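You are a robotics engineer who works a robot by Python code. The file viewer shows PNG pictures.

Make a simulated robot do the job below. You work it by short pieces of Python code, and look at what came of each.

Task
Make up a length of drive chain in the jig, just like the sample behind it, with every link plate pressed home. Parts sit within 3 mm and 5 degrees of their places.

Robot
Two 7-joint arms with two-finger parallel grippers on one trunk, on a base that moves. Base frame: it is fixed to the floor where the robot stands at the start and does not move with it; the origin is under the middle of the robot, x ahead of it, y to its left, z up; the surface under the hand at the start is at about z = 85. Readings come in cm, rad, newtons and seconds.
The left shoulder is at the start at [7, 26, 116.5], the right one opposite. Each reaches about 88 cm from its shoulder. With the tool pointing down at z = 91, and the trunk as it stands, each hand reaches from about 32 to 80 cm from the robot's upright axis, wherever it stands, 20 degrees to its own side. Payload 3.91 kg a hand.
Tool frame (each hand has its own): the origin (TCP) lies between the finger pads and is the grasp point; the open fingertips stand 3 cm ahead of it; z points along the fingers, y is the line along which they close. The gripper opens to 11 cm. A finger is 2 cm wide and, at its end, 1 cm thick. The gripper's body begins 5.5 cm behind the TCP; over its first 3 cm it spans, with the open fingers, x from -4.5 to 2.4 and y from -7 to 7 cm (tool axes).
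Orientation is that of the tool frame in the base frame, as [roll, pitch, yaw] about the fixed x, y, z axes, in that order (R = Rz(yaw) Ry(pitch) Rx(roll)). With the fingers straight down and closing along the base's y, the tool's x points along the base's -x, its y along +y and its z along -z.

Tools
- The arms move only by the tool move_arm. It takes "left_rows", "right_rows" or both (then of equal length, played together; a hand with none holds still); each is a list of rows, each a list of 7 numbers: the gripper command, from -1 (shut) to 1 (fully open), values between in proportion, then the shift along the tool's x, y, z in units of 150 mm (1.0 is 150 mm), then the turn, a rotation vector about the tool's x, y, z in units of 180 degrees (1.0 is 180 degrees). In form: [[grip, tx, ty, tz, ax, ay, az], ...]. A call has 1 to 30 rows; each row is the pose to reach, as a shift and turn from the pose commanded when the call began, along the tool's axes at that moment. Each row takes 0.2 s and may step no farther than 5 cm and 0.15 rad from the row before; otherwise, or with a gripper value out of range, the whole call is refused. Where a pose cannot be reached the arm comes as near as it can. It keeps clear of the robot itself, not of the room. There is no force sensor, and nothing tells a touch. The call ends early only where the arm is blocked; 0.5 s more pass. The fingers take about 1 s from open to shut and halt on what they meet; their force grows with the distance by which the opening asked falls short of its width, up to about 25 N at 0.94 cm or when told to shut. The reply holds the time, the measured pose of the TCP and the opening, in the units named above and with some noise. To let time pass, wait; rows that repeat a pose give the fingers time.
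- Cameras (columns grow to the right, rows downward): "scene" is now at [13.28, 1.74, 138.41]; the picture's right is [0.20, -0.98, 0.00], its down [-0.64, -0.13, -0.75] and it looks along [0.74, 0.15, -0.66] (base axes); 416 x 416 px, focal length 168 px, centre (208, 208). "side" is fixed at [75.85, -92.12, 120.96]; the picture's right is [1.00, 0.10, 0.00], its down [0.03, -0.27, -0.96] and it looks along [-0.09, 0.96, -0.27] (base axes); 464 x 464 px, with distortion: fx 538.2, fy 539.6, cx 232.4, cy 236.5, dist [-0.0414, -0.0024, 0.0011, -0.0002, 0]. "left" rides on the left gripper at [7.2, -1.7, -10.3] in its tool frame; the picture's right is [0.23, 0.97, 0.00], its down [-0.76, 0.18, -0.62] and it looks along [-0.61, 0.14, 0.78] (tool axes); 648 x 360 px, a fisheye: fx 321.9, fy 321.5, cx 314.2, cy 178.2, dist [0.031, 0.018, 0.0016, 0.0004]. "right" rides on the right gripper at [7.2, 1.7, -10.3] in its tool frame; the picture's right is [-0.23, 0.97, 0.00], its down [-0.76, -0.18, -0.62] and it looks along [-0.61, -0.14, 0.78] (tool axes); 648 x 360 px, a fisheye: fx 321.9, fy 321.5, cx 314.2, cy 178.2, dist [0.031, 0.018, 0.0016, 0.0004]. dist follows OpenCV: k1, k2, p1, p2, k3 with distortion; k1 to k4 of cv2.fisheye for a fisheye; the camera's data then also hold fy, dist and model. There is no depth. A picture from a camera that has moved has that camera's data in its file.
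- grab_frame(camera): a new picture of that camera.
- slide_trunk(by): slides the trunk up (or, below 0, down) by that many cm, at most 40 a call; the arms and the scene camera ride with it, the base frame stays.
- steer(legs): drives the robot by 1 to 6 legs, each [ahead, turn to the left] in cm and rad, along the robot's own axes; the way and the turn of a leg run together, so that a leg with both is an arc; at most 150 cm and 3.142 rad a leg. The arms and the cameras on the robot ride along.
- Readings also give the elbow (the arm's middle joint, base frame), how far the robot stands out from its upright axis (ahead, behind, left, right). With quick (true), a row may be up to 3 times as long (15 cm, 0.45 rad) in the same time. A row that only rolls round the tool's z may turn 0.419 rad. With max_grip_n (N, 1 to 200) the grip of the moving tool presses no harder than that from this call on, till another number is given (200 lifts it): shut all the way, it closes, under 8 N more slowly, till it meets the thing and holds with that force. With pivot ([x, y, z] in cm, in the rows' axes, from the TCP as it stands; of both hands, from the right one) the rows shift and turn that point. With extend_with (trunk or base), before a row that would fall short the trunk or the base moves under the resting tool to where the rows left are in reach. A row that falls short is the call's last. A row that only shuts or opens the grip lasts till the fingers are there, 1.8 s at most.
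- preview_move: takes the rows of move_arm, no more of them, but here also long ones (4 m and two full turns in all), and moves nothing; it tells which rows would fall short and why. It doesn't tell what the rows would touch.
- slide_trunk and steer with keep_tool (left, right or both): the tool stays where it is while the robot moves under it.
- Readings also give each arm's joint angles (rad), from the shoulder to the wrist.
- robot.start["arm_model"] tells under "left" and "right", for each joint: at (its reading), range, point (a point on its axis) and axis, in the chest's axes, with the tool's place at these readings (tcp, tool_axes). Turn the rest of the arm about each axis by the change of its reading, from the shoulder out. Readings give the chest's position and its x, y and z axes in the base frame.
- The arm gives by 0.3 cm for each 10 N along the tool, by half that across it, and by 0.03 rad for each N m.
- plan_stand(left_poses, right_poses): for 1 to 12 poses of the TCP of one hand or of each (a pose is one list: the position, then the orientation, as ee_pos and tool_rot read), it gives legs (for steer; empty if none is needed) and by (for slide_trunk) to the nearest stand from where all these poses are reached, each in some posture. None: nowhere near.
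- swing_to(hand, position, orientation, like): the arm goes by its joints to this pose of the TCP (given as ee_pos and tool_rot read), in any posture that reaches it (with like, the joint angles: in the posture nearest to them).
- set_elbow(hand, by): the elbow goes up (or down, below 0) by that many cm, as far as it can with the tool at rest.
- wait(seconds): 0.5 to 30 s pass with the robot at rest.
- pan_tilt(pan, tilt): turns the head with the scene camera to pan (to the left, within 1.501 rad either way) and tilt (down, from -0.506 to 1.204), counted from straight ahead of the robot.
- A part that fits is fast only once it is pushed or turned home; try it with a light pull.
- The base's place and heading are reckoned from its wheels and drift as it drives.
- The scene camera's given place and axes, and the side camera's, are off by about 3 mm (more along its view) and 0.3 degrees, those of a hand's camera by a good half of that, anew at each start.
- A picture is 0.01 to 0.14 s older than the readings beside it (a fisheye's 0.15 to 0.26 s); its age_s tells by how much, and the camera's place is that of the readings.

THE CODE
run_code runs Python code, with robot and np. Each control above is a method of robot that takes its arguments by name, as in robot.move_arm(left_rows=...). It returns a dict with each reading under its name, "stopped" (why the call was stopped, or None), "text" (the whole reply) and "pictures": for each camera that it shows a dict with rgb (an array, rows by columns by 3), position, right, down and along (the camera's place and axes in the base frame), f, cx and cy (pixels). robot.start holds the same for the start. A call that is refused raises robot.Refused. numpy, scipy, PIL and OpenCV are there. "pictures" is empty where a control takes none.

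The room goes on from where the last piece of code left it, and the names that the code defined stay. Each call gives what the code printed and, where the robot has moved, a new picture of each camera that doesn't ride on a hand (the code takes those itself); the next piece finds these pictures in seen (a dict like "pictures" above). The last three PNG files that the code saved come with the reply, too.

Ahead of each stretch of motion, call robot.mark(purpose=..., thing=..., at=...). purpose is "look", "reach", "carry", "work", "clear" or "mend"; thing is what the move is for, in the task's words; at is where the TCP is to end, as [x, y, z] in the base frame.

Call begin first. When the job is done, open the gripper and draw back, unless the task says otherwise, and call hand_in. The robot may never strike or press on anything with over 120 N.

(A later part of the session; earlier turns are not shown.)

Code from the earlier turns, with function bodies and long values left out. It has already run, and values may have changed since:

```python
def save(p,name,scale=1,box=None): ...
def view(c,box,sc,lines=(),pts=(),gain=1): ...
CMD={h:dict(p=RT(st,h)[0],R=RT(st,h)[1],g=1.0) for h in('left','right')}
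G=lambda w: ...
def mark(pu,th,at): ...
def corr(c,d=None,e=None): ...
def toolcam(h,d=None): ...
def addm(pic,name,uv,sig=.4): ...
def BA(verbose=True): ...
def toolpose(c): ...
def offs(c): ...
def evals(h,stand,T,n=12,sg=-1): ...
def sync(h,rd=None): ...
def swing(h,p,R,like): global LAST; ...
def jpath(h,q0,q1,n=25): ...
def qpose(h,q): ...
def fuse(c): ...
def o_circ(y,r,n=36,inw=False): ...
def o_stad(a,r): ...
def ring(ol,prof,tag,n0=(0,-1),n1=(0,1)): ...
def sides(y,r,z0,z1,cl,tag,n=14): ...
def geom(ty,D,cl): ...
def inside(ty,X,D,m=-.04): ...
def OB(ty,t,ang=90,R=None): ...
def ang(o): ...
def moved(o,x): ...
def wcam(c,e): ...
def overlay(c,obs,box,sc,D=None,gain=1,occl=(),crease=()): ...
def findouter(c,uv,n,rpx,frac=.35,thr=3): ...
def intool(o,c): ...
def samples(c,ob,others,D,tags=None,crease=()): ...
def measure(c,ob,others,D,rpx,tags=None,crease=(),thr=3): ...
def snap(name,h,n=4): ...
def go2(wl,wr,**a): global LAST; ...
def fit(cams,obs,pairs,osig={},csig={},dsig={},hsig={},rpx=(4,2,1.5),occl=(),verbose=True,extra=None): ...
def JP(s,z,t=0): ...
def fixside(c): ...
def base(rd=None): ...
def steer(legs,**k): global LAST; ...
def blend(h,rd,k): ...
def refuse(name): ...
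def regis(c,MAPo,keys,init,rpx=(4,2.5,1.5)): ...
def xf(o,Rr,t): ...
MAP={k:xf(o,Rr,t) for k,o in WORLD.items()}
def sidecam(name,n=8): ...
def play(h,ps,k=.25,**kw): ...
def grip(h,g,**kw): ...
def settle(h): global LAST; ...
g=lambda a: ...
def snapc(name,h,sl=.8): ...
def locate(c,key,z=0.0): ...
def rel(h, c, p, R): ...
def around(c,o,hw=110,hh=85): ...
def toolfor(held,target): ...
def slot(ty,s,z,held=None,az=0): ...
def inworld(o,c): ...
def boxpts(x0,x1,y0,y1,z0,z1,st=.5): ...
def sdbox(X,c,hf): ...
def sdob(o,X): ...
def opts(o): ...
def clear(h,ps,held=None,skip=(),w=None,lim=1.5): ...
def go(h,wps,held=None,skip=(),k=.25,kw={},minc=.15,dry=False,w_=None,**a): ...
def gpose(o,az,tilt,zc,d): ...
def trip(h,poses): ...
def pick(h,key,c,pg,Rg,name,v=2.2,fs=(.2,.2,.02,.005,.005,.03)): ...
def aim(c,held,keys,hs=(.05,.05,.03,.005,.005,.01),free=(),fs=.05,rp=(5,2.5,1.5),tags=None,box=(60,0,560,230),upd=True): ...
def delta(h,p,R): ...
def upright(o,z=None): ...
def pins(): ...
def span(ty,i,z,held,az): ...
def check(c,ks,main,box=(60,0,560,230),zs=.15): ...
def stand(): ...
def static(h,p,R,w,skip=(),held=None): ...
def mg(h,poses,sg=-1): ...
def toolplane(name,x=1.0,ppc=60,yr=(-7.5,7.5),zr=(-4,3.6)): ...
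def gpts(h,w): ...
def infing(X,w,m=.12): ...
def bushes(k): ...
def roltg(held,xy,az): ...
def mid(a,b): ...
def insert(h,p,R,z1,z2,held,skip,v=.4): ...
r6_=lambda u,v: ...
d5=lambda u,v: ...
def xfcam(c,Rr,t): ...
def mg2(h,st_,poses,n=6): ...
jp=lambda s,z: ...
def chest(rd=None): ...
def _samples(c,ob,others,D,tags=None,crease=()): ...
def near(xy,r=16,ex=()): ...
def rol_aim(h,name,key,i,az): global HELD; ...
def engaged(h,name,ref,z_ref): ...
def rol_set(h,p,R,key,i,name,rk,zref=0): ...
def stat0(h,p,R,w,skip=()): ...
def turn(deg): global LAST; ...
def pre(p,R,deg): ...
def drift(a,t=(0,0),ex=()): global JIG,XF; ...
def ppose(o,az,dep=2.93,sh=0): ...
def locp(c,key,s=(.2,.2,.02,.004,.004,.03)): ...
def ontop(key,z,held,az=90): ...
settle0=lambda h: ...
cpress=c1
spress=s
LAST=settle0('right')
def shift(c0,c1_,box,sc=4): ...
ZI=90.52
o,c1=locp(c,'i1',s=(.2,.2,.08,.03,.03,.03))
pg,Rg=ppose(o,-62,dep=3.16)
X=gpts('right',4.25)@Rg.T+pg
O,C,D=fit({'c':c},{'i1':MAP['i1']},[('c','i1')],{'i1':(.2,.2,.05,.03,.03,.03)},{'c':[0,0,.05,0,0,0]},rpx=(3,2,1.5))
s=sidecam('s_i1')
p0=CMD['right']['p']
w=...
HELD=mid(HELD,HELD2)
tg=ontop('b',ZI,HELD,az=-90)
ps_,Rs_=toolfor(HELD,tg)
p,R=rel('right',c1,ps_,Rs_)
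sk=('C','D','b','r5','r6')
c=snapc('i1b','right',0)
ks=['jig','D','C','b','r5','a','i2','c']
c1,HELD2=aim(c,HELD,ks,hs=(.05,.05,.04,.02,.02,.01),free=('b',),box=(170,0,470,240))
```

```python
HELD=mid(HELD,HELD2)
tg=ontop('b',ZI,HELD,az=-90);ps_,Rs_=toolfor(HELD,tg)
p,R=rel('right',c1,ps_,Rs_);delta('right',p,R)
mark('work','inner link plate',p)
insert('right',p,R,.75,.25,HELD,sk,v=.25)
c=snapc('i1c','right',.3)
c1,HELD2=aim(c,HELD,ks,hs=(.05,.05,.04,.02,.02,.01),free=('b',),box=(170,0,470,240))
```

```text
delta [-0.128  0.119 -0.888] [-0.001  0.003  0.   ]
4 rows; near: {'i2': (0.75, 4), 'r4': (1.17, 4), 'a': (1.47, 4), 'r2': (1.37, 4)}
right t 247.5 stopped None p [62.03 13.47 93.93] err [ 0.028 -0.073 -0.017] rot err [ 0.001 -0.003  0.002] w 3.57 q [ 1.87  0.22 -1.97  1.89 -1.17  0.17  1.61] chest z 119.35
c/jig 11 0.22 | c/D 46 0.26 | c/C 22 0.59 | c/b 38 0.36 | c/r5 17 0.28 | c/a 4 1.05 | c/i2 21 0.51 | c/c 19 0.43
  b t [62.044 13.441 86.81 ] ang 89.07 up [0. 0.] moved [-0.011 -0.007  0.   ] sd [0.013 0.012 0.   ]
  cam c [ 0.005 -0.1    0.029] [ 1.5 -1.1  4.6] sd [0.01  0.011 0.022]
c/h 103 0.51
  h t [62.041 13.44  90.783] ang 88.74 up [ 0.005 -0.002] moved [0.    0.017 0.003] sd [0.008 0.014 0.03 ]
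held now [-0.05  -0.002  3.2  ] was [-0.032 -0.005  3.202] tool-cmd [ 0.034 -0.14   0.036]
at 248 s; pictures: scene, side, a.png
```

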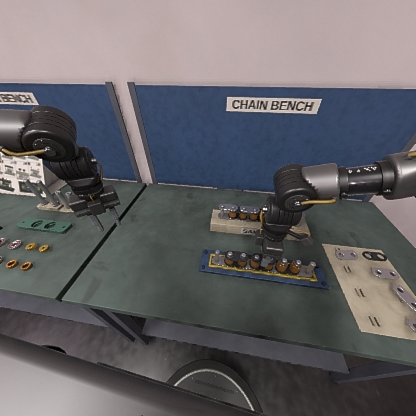

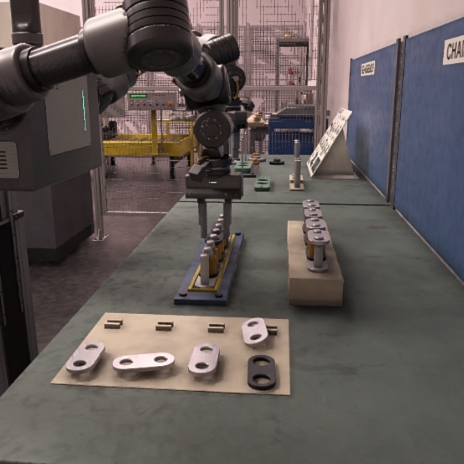

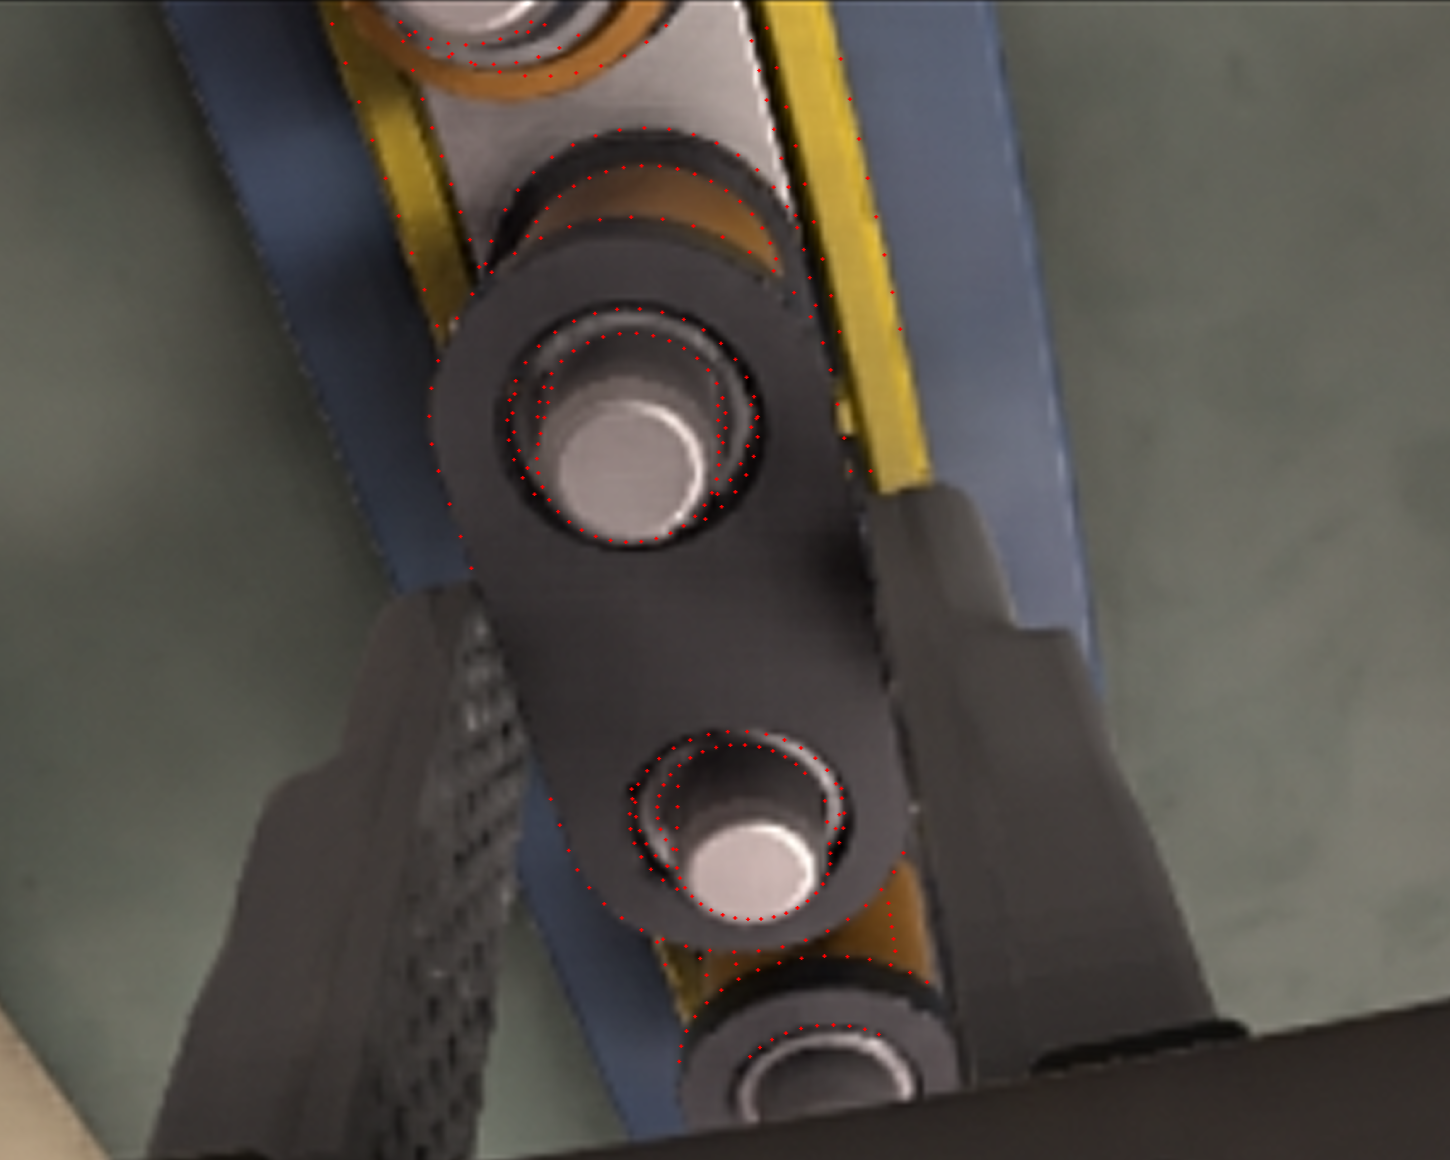

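```python
def presspull(name,p,sk,ks,dz=-.78,up=.42):
    global LAST,cpress,cpull,spress,spull
    go('right',[dict(p=p+[0,0,dz],v=.3)],HELD,sk,k=0)
    cpress=snapc(name+'p','right',.3);spress=sidecam(name+'sp');z0=LAST
    c1,h2=aim(cpress,HELD,ks,hs=(.04,.04,.04,.01,.01,.01),box=(170,0,470,240));print('plate z by tool',inworld(HELD,c1)['t'])
    go('right',[dict(p=p+[0,0,up],v=.5)],HELD,sk,k=0)
    cpull=snapc(name+'l','right',.3);spull=sidecam(name+'sl')
    b=(200,0,420,220)
    d=np.clip(128+3*(view(cpull,b,4).astype(int)-view(cpress,b,4).astype(int)),0,255).astype(np.uint8)
    save(np.hstack([view(cpull,b,4),d]),'b.png')
    save(np.hstack([view(spress,(180,200,250,300),11,gain=1.4),view(spull,(180,200,250,300),11,gain=1.4)]),'c.png')
presspull('i1',p,sk,ks)
```

```text
5 rows; near: {'a': (1.47, 5), 'r4': (1.07, 4), 'r2': (1.26, 5), 'i2': (0.73, 3)}
right t 248.7 stopped None p [62.05 13.56 93.71] err [0.048 0.017 0.793] rot err [ 0.002 -0.011 -0.001] w 3.57 q [ 1.86  0.22 -1.97  1.89 -1.17  0.16  1.61] chest z 119.23
c/jig 14 0.25 | c/D 50 0.40 | c/C 25 0.60 | c/b 82 0.65 | c/r5 15 0.15 | c/a 6 1.22 | c/i2 18 0.62 | c/c 16 0.65
  cam c [-0.    -0.069  0.257] [-2.9 -0.7  5.3] sd [0.009 0.013 0.022]
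c/h 97 0.47
  h t [62.047 13.51  90.491] ang 88.28 up [-0.001  0.006] moved [0.005 0.034 0.022] sd [0.007 0.013 0.026]
held now [-0.066 -0.007  3.18 ] was [-0.032 -0.005  3.202] tool-cmd [ 0.02  -0.072  0.755]
plate z by tool [62.044 13.476 90.469]
4 rows; near: {'a': (1.47, 3), 'r4': (1.07, 1), 'r2': (1.26, 1), 'i2': (0.73, 3)}
right t 249.9 stopped None p [62.06 13.49 93.97] err [ 0.058 -0.053 -0.147] rot err [-0.001 -0.005  0.   ] w 3.57 q [ 1.87  0.22 -1.97  1.89 -1.18  0.17  1.61] chest z 119.19
at 250 s; pictures: scene, side, a.png, b.png, c.png
```

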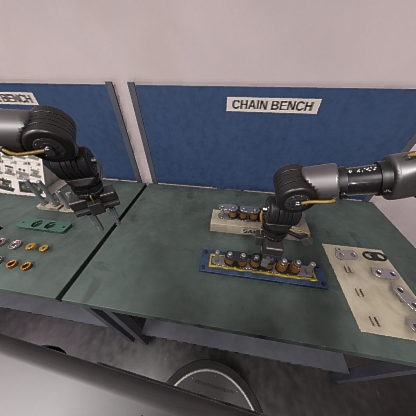

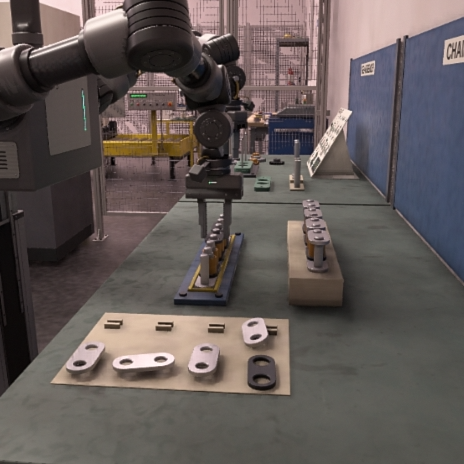

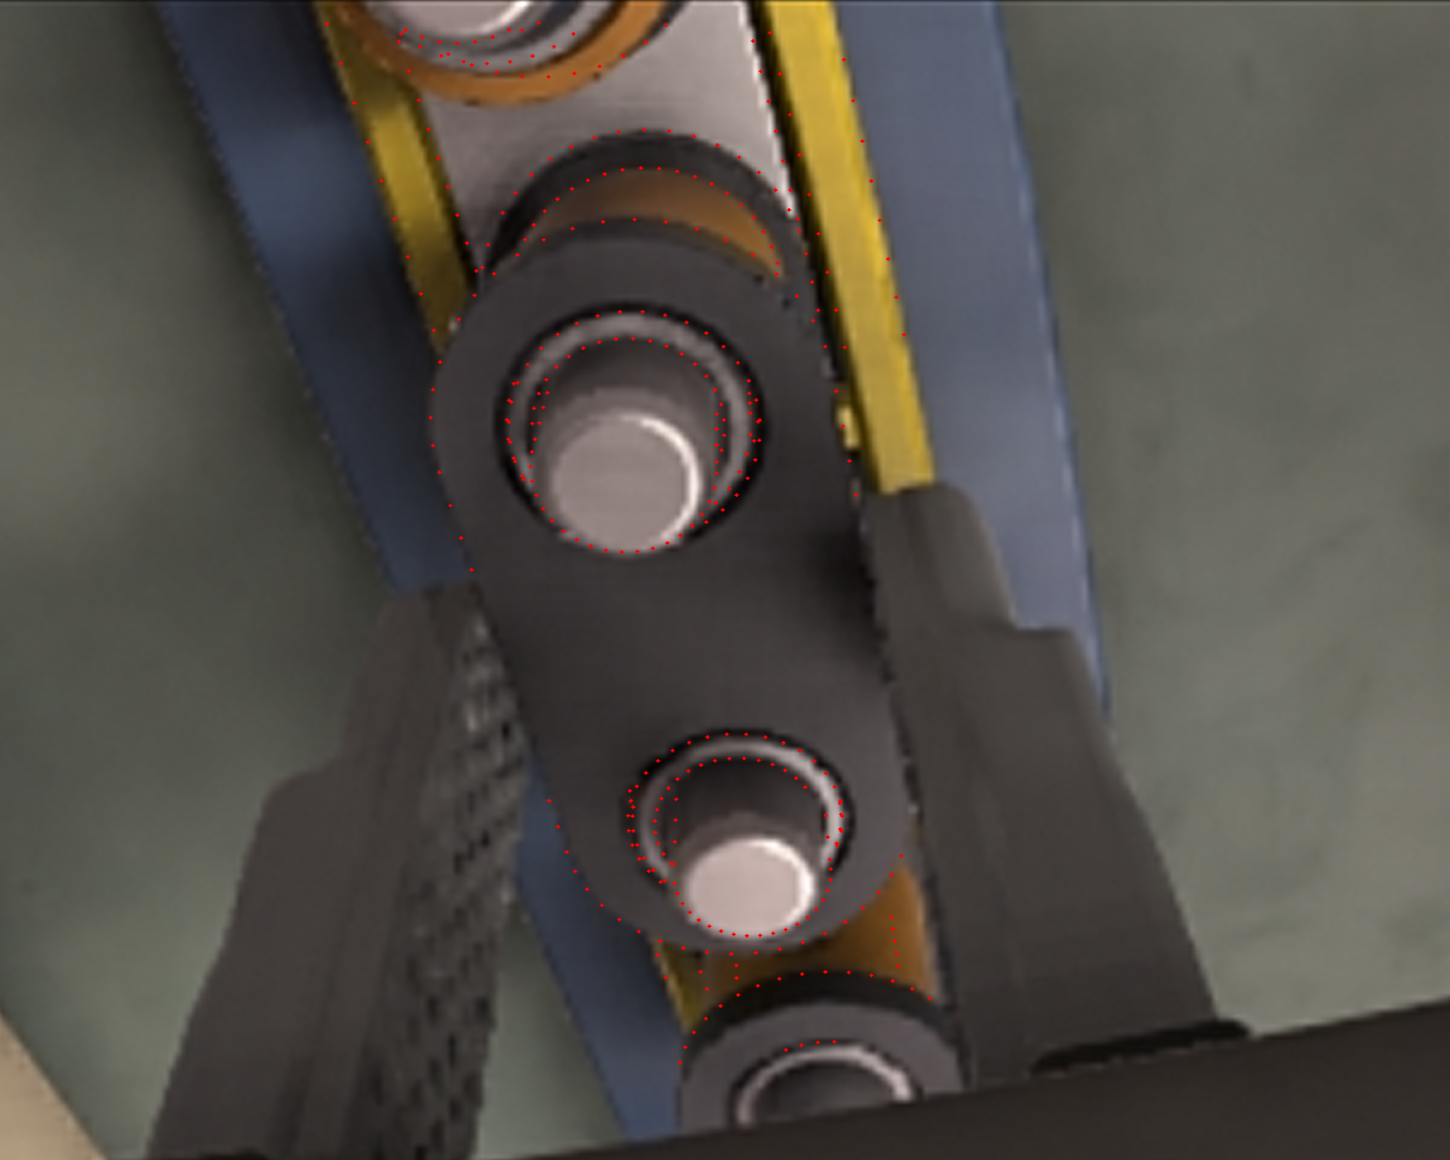

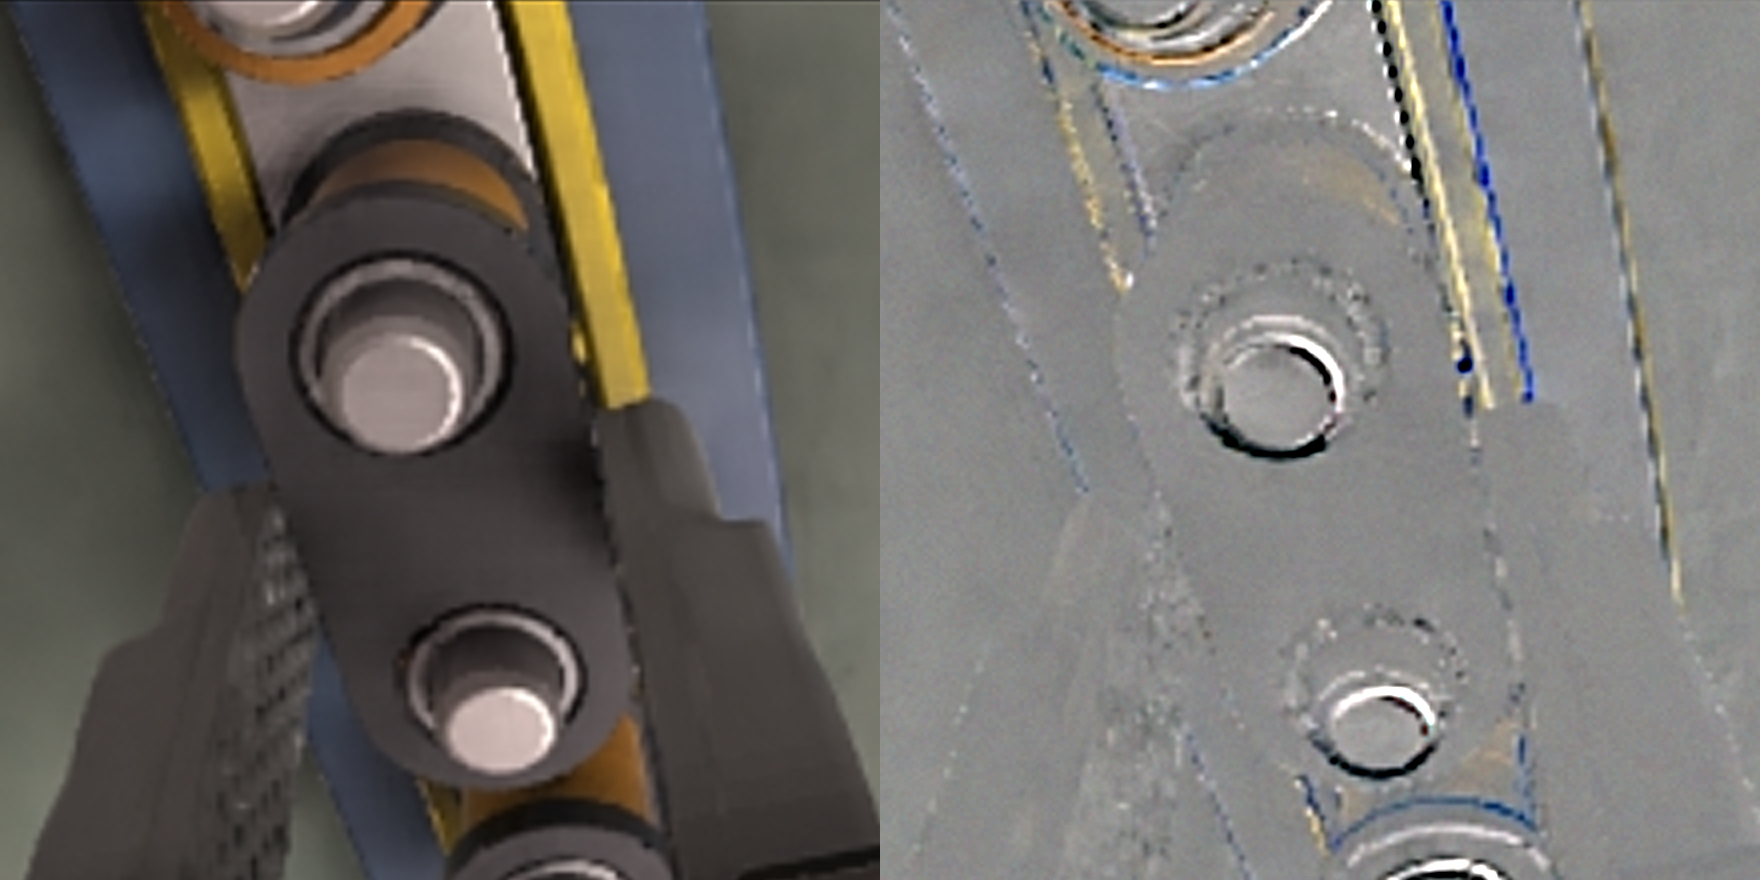

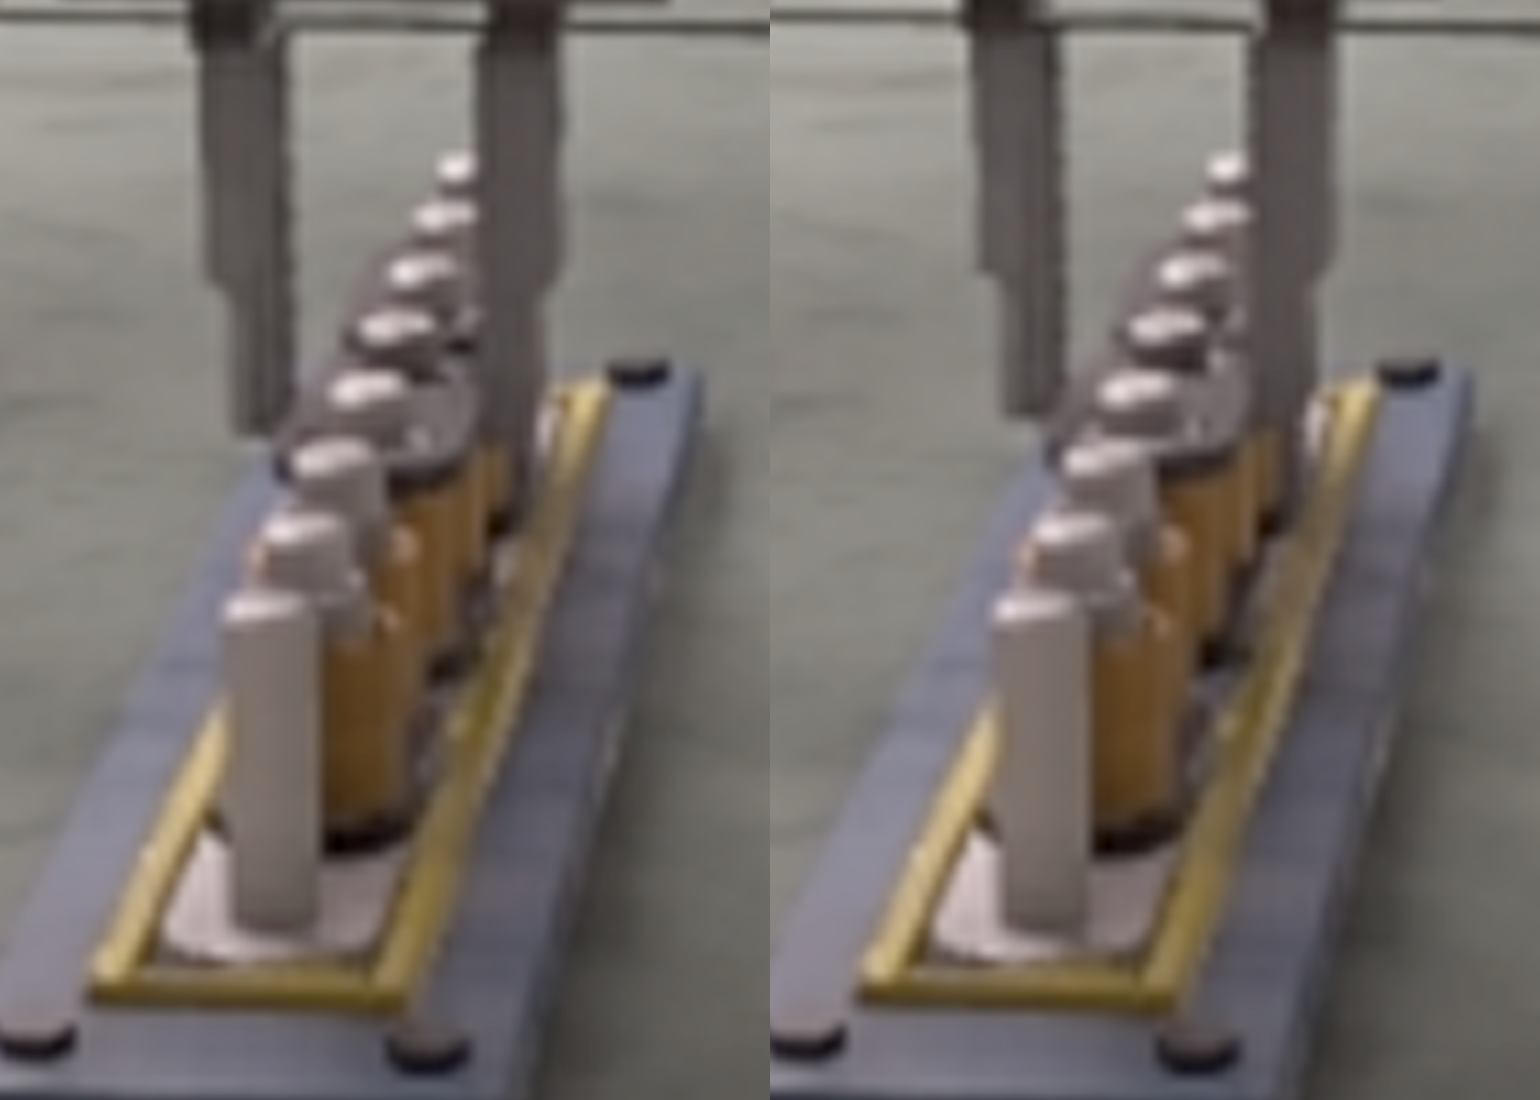

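```python
for n,b in dict(lower=(288,22,316,40),rim=(286,60,314,70),rim2=(312,148,336,158),pin=(284,80,314,112)).items(): print(n,shift(cpress,cpull,b))
mark('clear','inner link plate',p+[0,0,3.2])
go('right',[dict(p=p+[0,0,-.15],v=.6)],HELD,sk,k=0)
grip('right',G(4.6))
ZI=90.5
MAP['i1']=ontop('b',ZI,HELD)
o=MAP['i3'];pg,Rg=ppose(o,-87,dep=3.1)
mark('reach','inner link plate',pg)
w=[dict(p=p+[0,0,3.2],v=2.5),dict(p=[63,3,99.5]),dict(p=pg+[-1,6,8],R=Rg),dict(p=pg+[0,0,4.2]),dict(p=pg+[0,0,2.0],v=1.3)]
go('right',w,skip=('i1',))
settle('right')
c=snapc('i3h','right',0)
o,c1=locp(c,'i3',s=(.3,.3,.03,.01,.01,.03))
save(overlay(c1,[o],around(c,o),6),'a.png')
```

```text
lower (array([-0.38,  0.12], dtype=float32), 0.993)
rim (array([-0.12,  0.05], dtype=float32), 0.991)
rim2 (array([-0.17,  0.05], dtype=float32), 0.99)
pin (array([ 0.56, -1.38], dtype=float32), 0.961)
3 rows; near: {'a': (1.47, 3), 'r4': (1.09, 3), 'r2': (1.31, 3), 'i2': (0.73, 3)}
right t 250.6 stopped None p [62.   13.51 93.75] err [-0.002 -0.033  0.203] rot err [ 0.003 -0.009  0.   ] w 3.57 q [ 1.86  0.22 -1.97  1.89 -1.18  0.16  1.62] chest z 119.22
right t 251.2 stopped None p [62.02 13.44 93.42] err [ 0.018 -0.103 -0.127] rot err [ 0.001 -0.001  0.001] w 4.53 q [ 1.86  0.22 -1.97  1.88 -1.18  0.16  1.61] chest z 119.2
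17 rows; near: {'b': (1.47, 1), 'r6': (1.2, 1), 'r5': (1.3, 1)}
right t 255.0 stopped None p [ 73.52 -29.99  90.29] err [ 0.011  0.005 -0.09 ] rot err [ 0.005 -0.004 -0.004] w 4.53 q [ 1.72  0.68 -2.24  0.85 -1.2   0.46  0.11] chest z 119.45
c/i3 169 0.16
  i3 t [ 73.628 -29.721  85.273] ang 93.06 up [ 0. -0.] moved [ 0.119  0.274 -0.007] sd [0.005 0.014 0.027]
  cam c [0.    0.    0.029] [0. 0. 0.] sd [0.    0.    0.035]
at 256 s; pictures: scene, side, a.png
```

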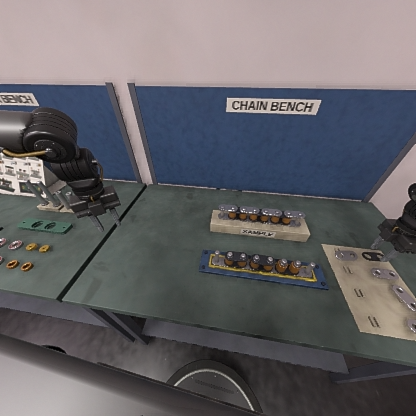

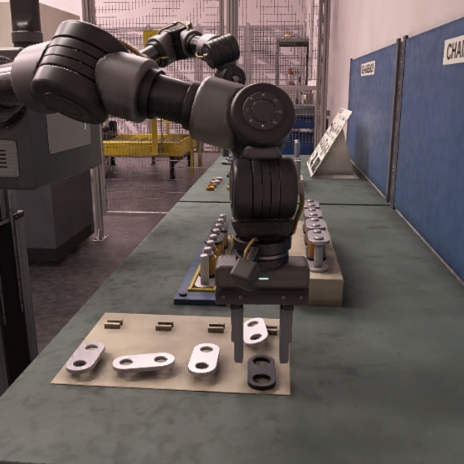

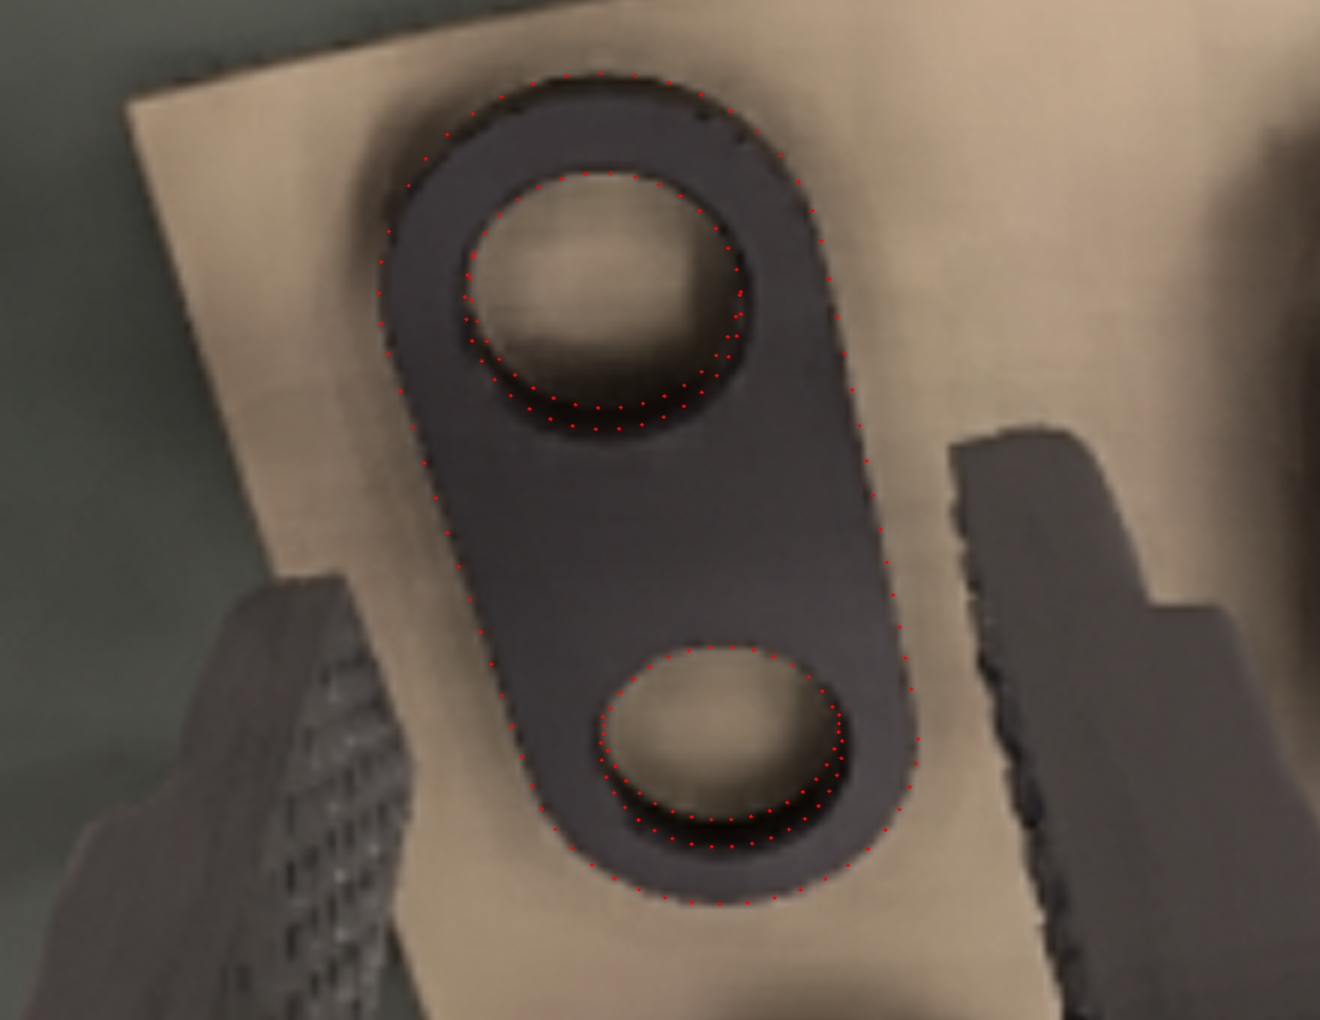

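```python
pg,Rg=ppose(o,-87,dep=3.09)
p,R=rel('right',c1,pg,Rg);delta('right',p,R)
go('right',[dict(p=p-R[:,2]*.9,R=R,v=1.2),dict(p=p,v=.8)],skip=('i3',),minc=.1)
def grab(key,name,fs=(.2,.2,.05,.015,.015,.03)):
    global HELD
    grip('right',-1)
    c=snapc(name,'right',.3)
    O,C,D=fit({'c':c},{key:MAP[key]},[('c',key)],{key:fs},{'c':[0,0,.05,0,0,0]},rpx=(3,2,1.5));HELD=intool(O[key],C['c']);print('held',HELD['t'],HELD['R'][:,2],HELD['R'][:,1])
    save(overlay(C['c'],[O[key]],around(c,O[key]),5),'a.png')
grab('i3','i3g')
```

```text
delta [ 0.097  0.261 -2.005] [-0.003  0.005 -0.002]
4 rows; near: {'table': (0.33, 4)}
right t 256.6 stopped None p [ 73.71 -29.7   88.26] err [ 0.1    0.029 -0.081] rot err [ 0.004 -0.001 -0.001] w 4.53 q [ 1.68  0.66 -2.24  0.81 -1.17  0.47  0.12] chest z 119.45
right t 257.6 stopped None p [ 73.71 -29.69  88.27] err [ 0.075  0.032 -0.051] rot err [ 0.003  0.001 -0.001] w 3.56 q [ 1.68  0.66 -2.24  0.81 -1.17  0.47  0.12] chest z 119.45
c/i3 150 0.20
  i3 t [ 73.714 -29.703  85.263] ang 92.97 up [-0.001 -0.004] moved [ 0.086  0.018 -0.01 ] sd [0.006 0.015 0.038]
  cam c [0.   0.   0.01] [0. 0. 0.] sd [0.    0.    0.038]
held [ 0.006 -0.021  3.064] [ 0.002  0.005 -1.   ] [-1.    -0.002 -0.002]
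at 258 s; pictures: scene, side, a.png
```

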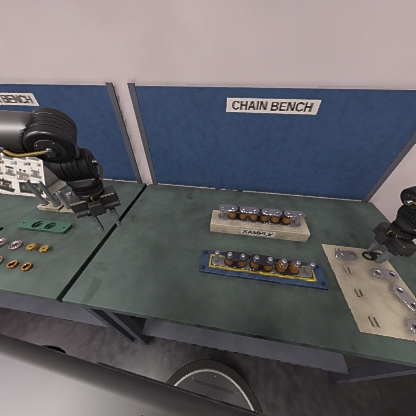

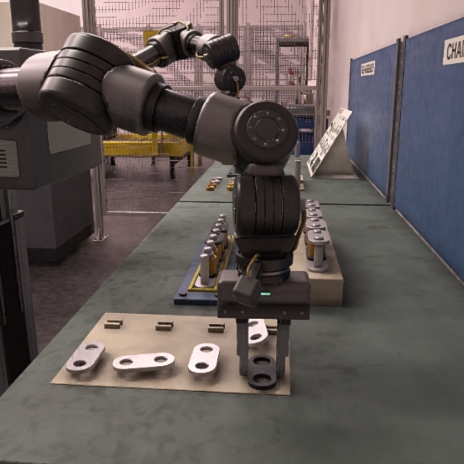

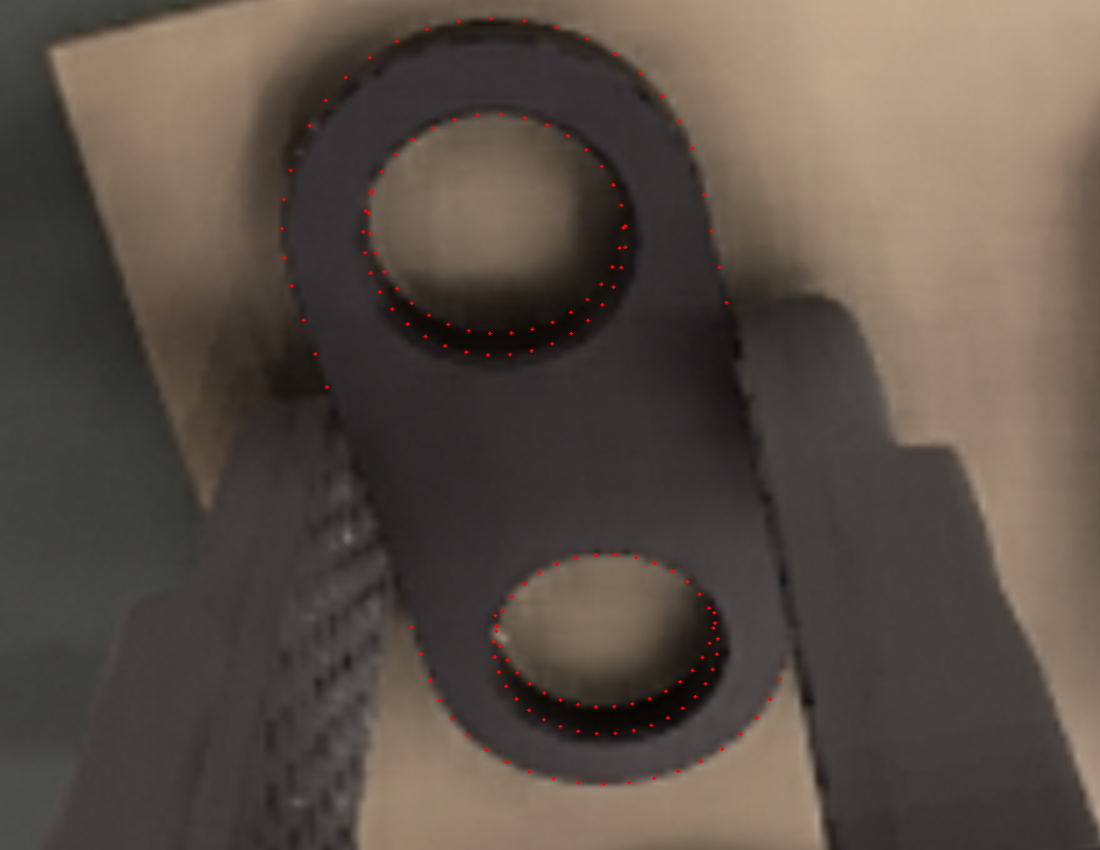

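```python
MAP.pop('i3')
tg=ontop('c',ZI,HELD,az=-90);p,R=toolfor(HELD,tg)
mark('carry','inner link plate',p)
p0=CMD['right']['p']
w=[dict(p=p0+[0,0,2.2],v=1.8),dict(p=p0+[-3,6,8.5],R=R),dict(p=p+[1,-7,5.5]),dict(p=p+[0,0,4.4]),dict(p=p+[0,0,2.0],v=.9)]
go('right',w,HELD)
settle('right')
c=snapc('i3a','right',0)
ks=['jig','B','D','c','r3','b','i1']
c1,HELD2=aim(c,HELD,ks,hs=(.05,.05,.04,.01,.01,.01),free=('c',),box=(120,0,520,240))
```

```text
16 rows; near: {'table': (0.53, 1), 'B': (0.48, 16), 'D': (0.47, 16), 'c': (1.37, 16)}
right t 261.0 stopped None p [61.91  4.54 95.44] err [-0.08  -0.06  -0.125] rot err [-0.003  0.002  0.006] w 3.56 q [ 1.93  0.44 -2.03  1.98 -1.17  0.19  1.43] chest z 119.27
c/jig 14 0.34 | c/B 45 0.21 | c/D 22 0.73 | c/c 29 0.75 | c/r3 15 0.81 | c/b 30 0.42 | c/i1 28 0.60
  c t [62.028  4.633 86.81 ] ang 90.98 up [0. 0.] moved [0.032 0.045 0.   ] sd [0.022 0.019 0.   ]
  cam c [-0.042 -0.065 -0.001] [-0.6  1.3 -7.9] sd [0.013 0.015 0.026]
c/h 153 0.25
  h t [61.881  4.476 92.437] ang 90.46 up [0.003 0.004] moved [-0.002  0.01  -0.006] sd [0.006 0.012 0.023]
held now [-0.004 -0.019  3.07 ] was [ 0.006 -0.021  3.064] tool-cmd [-0.069 -0.087 -0.01 ]
at 262 s; pictures: scene, side, a.png
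```

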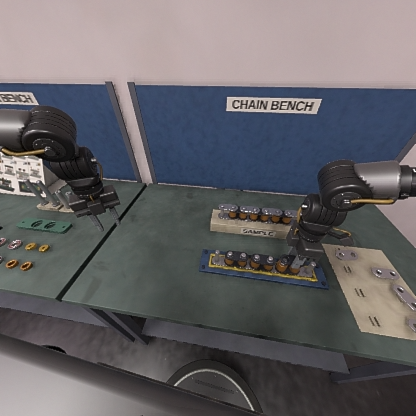

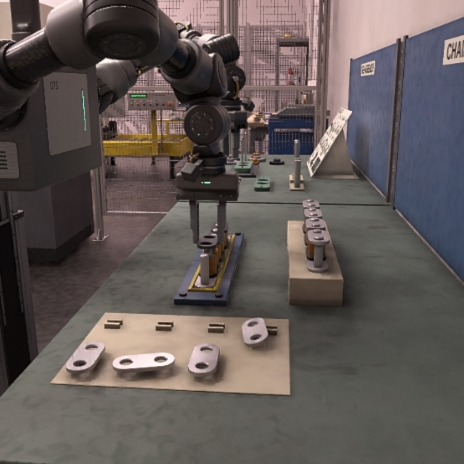

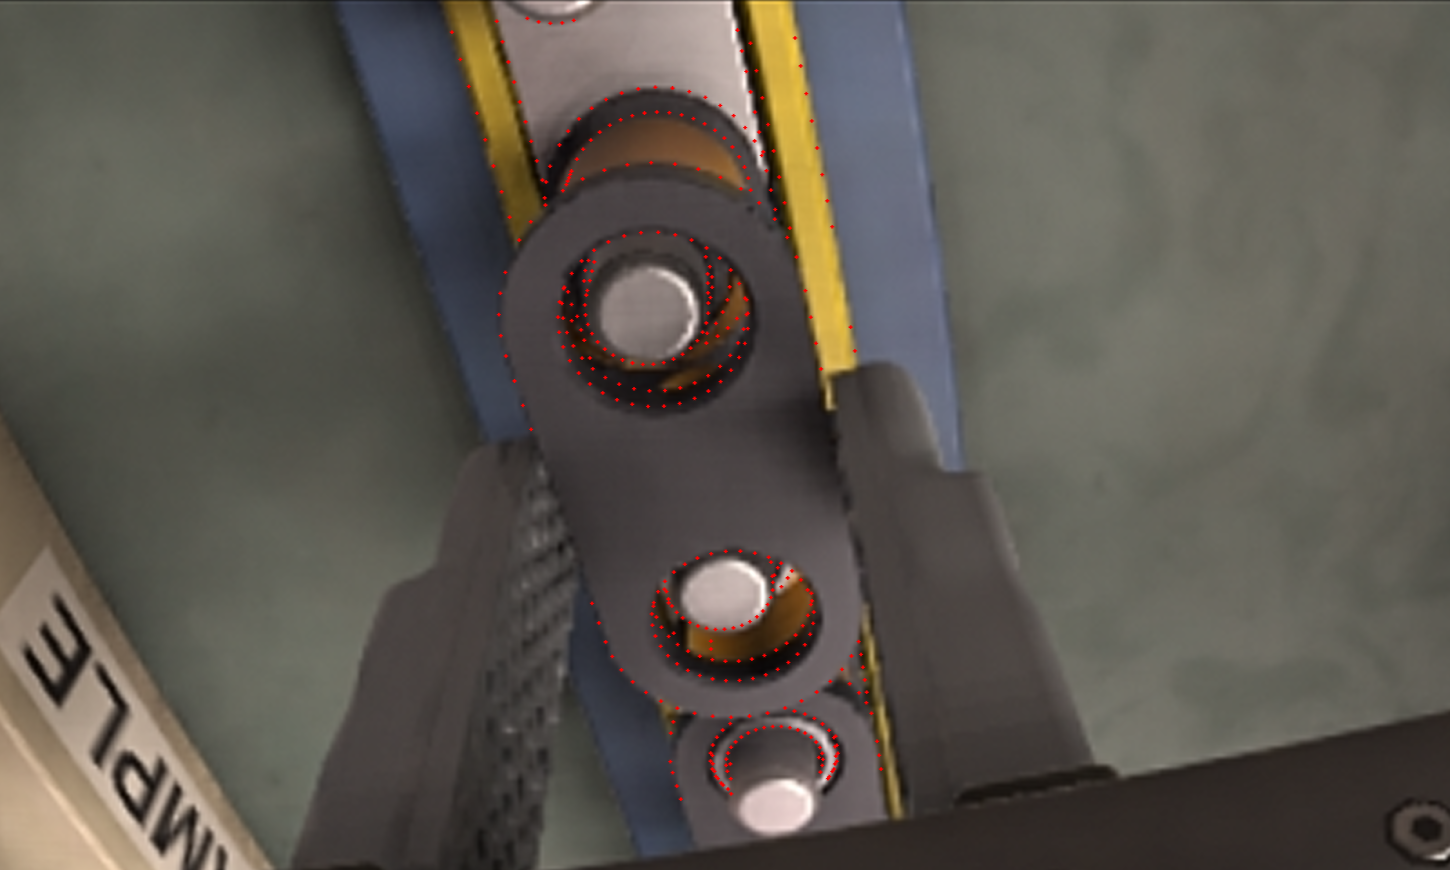

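```python
HELD=mid(HELD,HELD2)
tg=ontop('c',ZI,HELD,az=-90);ps_,Rs_=toolfor(HELD,tg)
p,R=rel('right',c1,ps_,Rs_);p=p+[-.05,0,0];delta('right',p,R)
sk=('B','D','c','r2','r3')
insert('right',p,R,1.8,.85,HELD,sk,v=.5)
settle('right')
c=snapc('i3b','right',0)
c1,HELD2=aim(c,HELD,ks,hs=(.05,.05,.04,.01,.01,.01),free=('c',),box=(170,0,470,240))
```

```text
delta [ 0.086  0.151 -1.94 ] [ 0.003 -0.003  0.008]
4 rows; near: {'i1': (0.75, 4), 'b': (1.43, 4), 'r5': (1.45, 4)}
right t 262.7 stopped None p [62.11  4.73 94.29] err [ 0.068  0.005 -0.137] rot err [-0.001 -0.001 -0.005] w 3.56 q [ 1.91  0.44 -2.04  1.98 -1.16  0.16  1.43] chest z 119.27
c/jig 12 0.40 | c/B 38 0.34 | c/D 22 0.63 | c/c 27 0.16 | c/r3 12 0.84 | c/b 15 0.19 | c/i1 26 0.50
  c t [62.073  4.671 86.81 ] ang 91.10 up [0. 0.] moved [0.045 0.039 0.   ] sd [0.015 0.02  0.   ]
  cam c [ 0.011 -0.052 -0.009] [-0.6  2.2 -8. ] sd [0.012 0.021 0.029]
c/h 143 0.41
  h t [62.094  4.675 91.293] ang 90.72 up [-0.003 -0.005] moved [ 0.001  0.006 -0.011] sd [0.007 0.013 0.024]
held now [-0.005 -0.022  3.078] was [ 0.001 -0.02   3.067] tool-cmd [ 0.029 -0.053 -0.028]
at 263 s; pictures: scene, side, a.png
```

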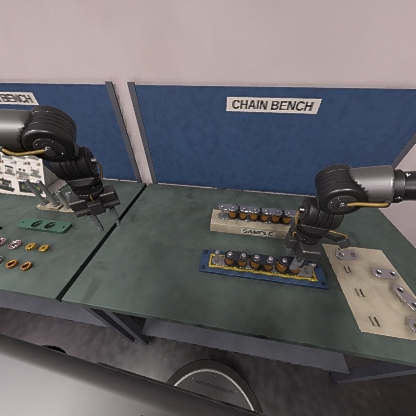

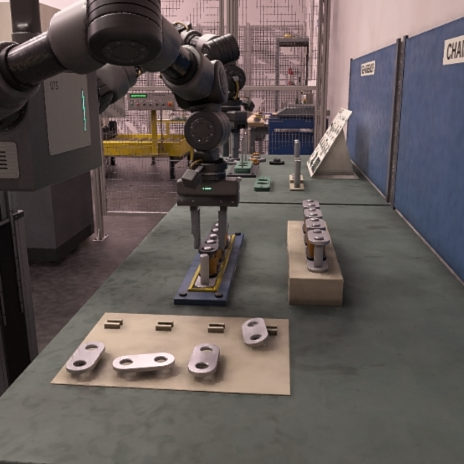

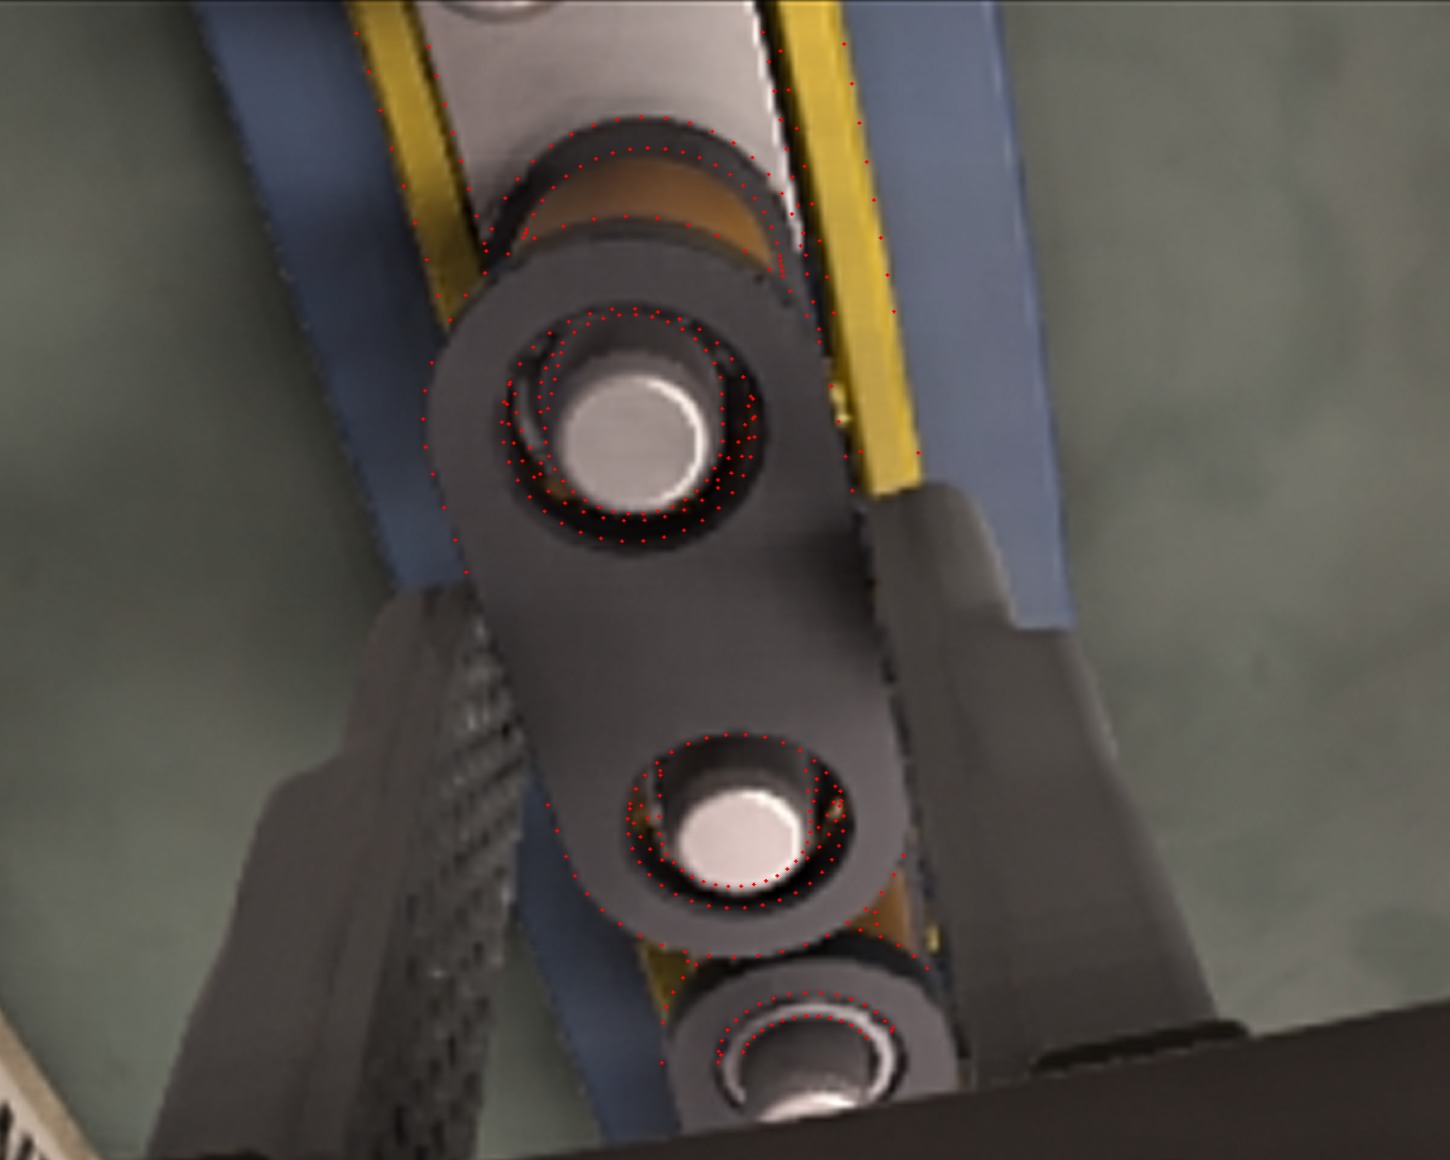

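```python
HELD=mid(HELD,HELD2)
tg=ontop('c',ZI,HELD,az=-90);ps_,Rs_=toolfor(HELD,tg)
p,R=rel('right',c1,ps_,Rs_);delta('right',p,R)
mark('work','inner link plate',p)
def presspull(name,p,R,sk,ks,dz=-.78,up=.42):
    global LAST,cpress,cpull,spress,spull
    go('right',[dict(p=p+[0,0,dz],R=R,v=.28)],HELD,sk,k=0)
    cpress=snapc(name+'p','right',.3);spress=sidecam(name+'sp');z0=LAST
    c1,h2=aim(cpress,HELD,ks,hs=(.04,.04,.04,.01,.01,.01),box=(170,0,470,240));t=inworld(HELD,c1)['t'];print('plate z by tool',t)
    if c1['tp'][2]-p[2]>.25: raise RuntimeError('not down')
    go('right',[dict(p=p+[0,0,up],v=.5)],HELD,sk,k=0)
    cpull=snapc(name+'l','right',.3);spull=sidecam(name+'sl')
    b=(200,0,420,220)
    d=np.clip(128+3*(view(cpull,b,4).astype(int)-view(cpress,b,4).astype(int)),0,255).astype(np.uint8)
    save(np.hstack([view(cpull,b,4),d]),'b.png')
    save(np.hstack([view(spress,(180,200,250,300),11,gain=1.4),view(spull,(180,200,250,300),11,gain=1.4)]),'c.png')
presspull('i3',p,R,sk,ks)
for n,b in dict(lower=(288,22,316,40),rim=(286,60,314,70),rim2=(312,148,336,158),pin=(284,80,314,112)).items(): print(n,shift(cpress,cpull,b))
```

```text
delta [-0.014  0.006 -0.799] [-0.002  0.002  0.007]
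8 rows; near: {'b': (1.39, 8), 'r5': (0.97, 8), 'i1': (0.65, 2)}
right t 264.8 stopped None p [62.02  4.63 93.53] err [-0.022 -0.105  0.709] rot err [ 0.001 -0.006 -0.003] w 3.56 q [ 1.89  0.44 -2.04  1.97 -1.16  0.14  1.41] chest z 119.39
c/jig 12 0.19 | c/B 48 0.44 | c/D 25 0.61 | c/c 73 0.80 | c/r3 5 0.58 | c/b 10 0.83 | c/i1 21 0.28
  cam c [-0.009  0.075  0.169] [ -1.8   1.9 -11.8] sd [0.009 0.011 0.022]
c/h 81 0.45
  h t [62.083  4.775 90.379] ang 90.61 up [ 0.006 -0.003] moved [0.027 0.008 0.016] sd [0.008 0.014 0.028]
held now [-0.01  -0.047  3.057] was [-0.002 -0.021  3.073] tool-cmd [0.002 0.041 0.615]
plate z by tool [62.057  4.766 90.364]
4 rows; near: {'b': (1.39, 4), 'r5': (0.97, 2), 'i1': (0.65, 3)}
right t 266.0 stopped None p [62.08  4.69 93.85] err [ 0.038 -0.045 -0.171] rot err [-0.002  0.001 -0.003] w 3.56 q [ 1.9   0.44 -2.04  1.97 -1.17  0.16  1.41] chest z 119.25
lower (array([ 0.35, -0.03], dtype=float32), 0.99)
rim (array([-0.07,  0.03], dtype=float32), 0.992)
rim2 (array([-0.03,  0.11], dtype=float32), 0.958)
pin (array([ 0.65, -1.04], dtype=float32), 0.984)
at 266 s; pictures: scene, side, a.png, b.png, c.png
```

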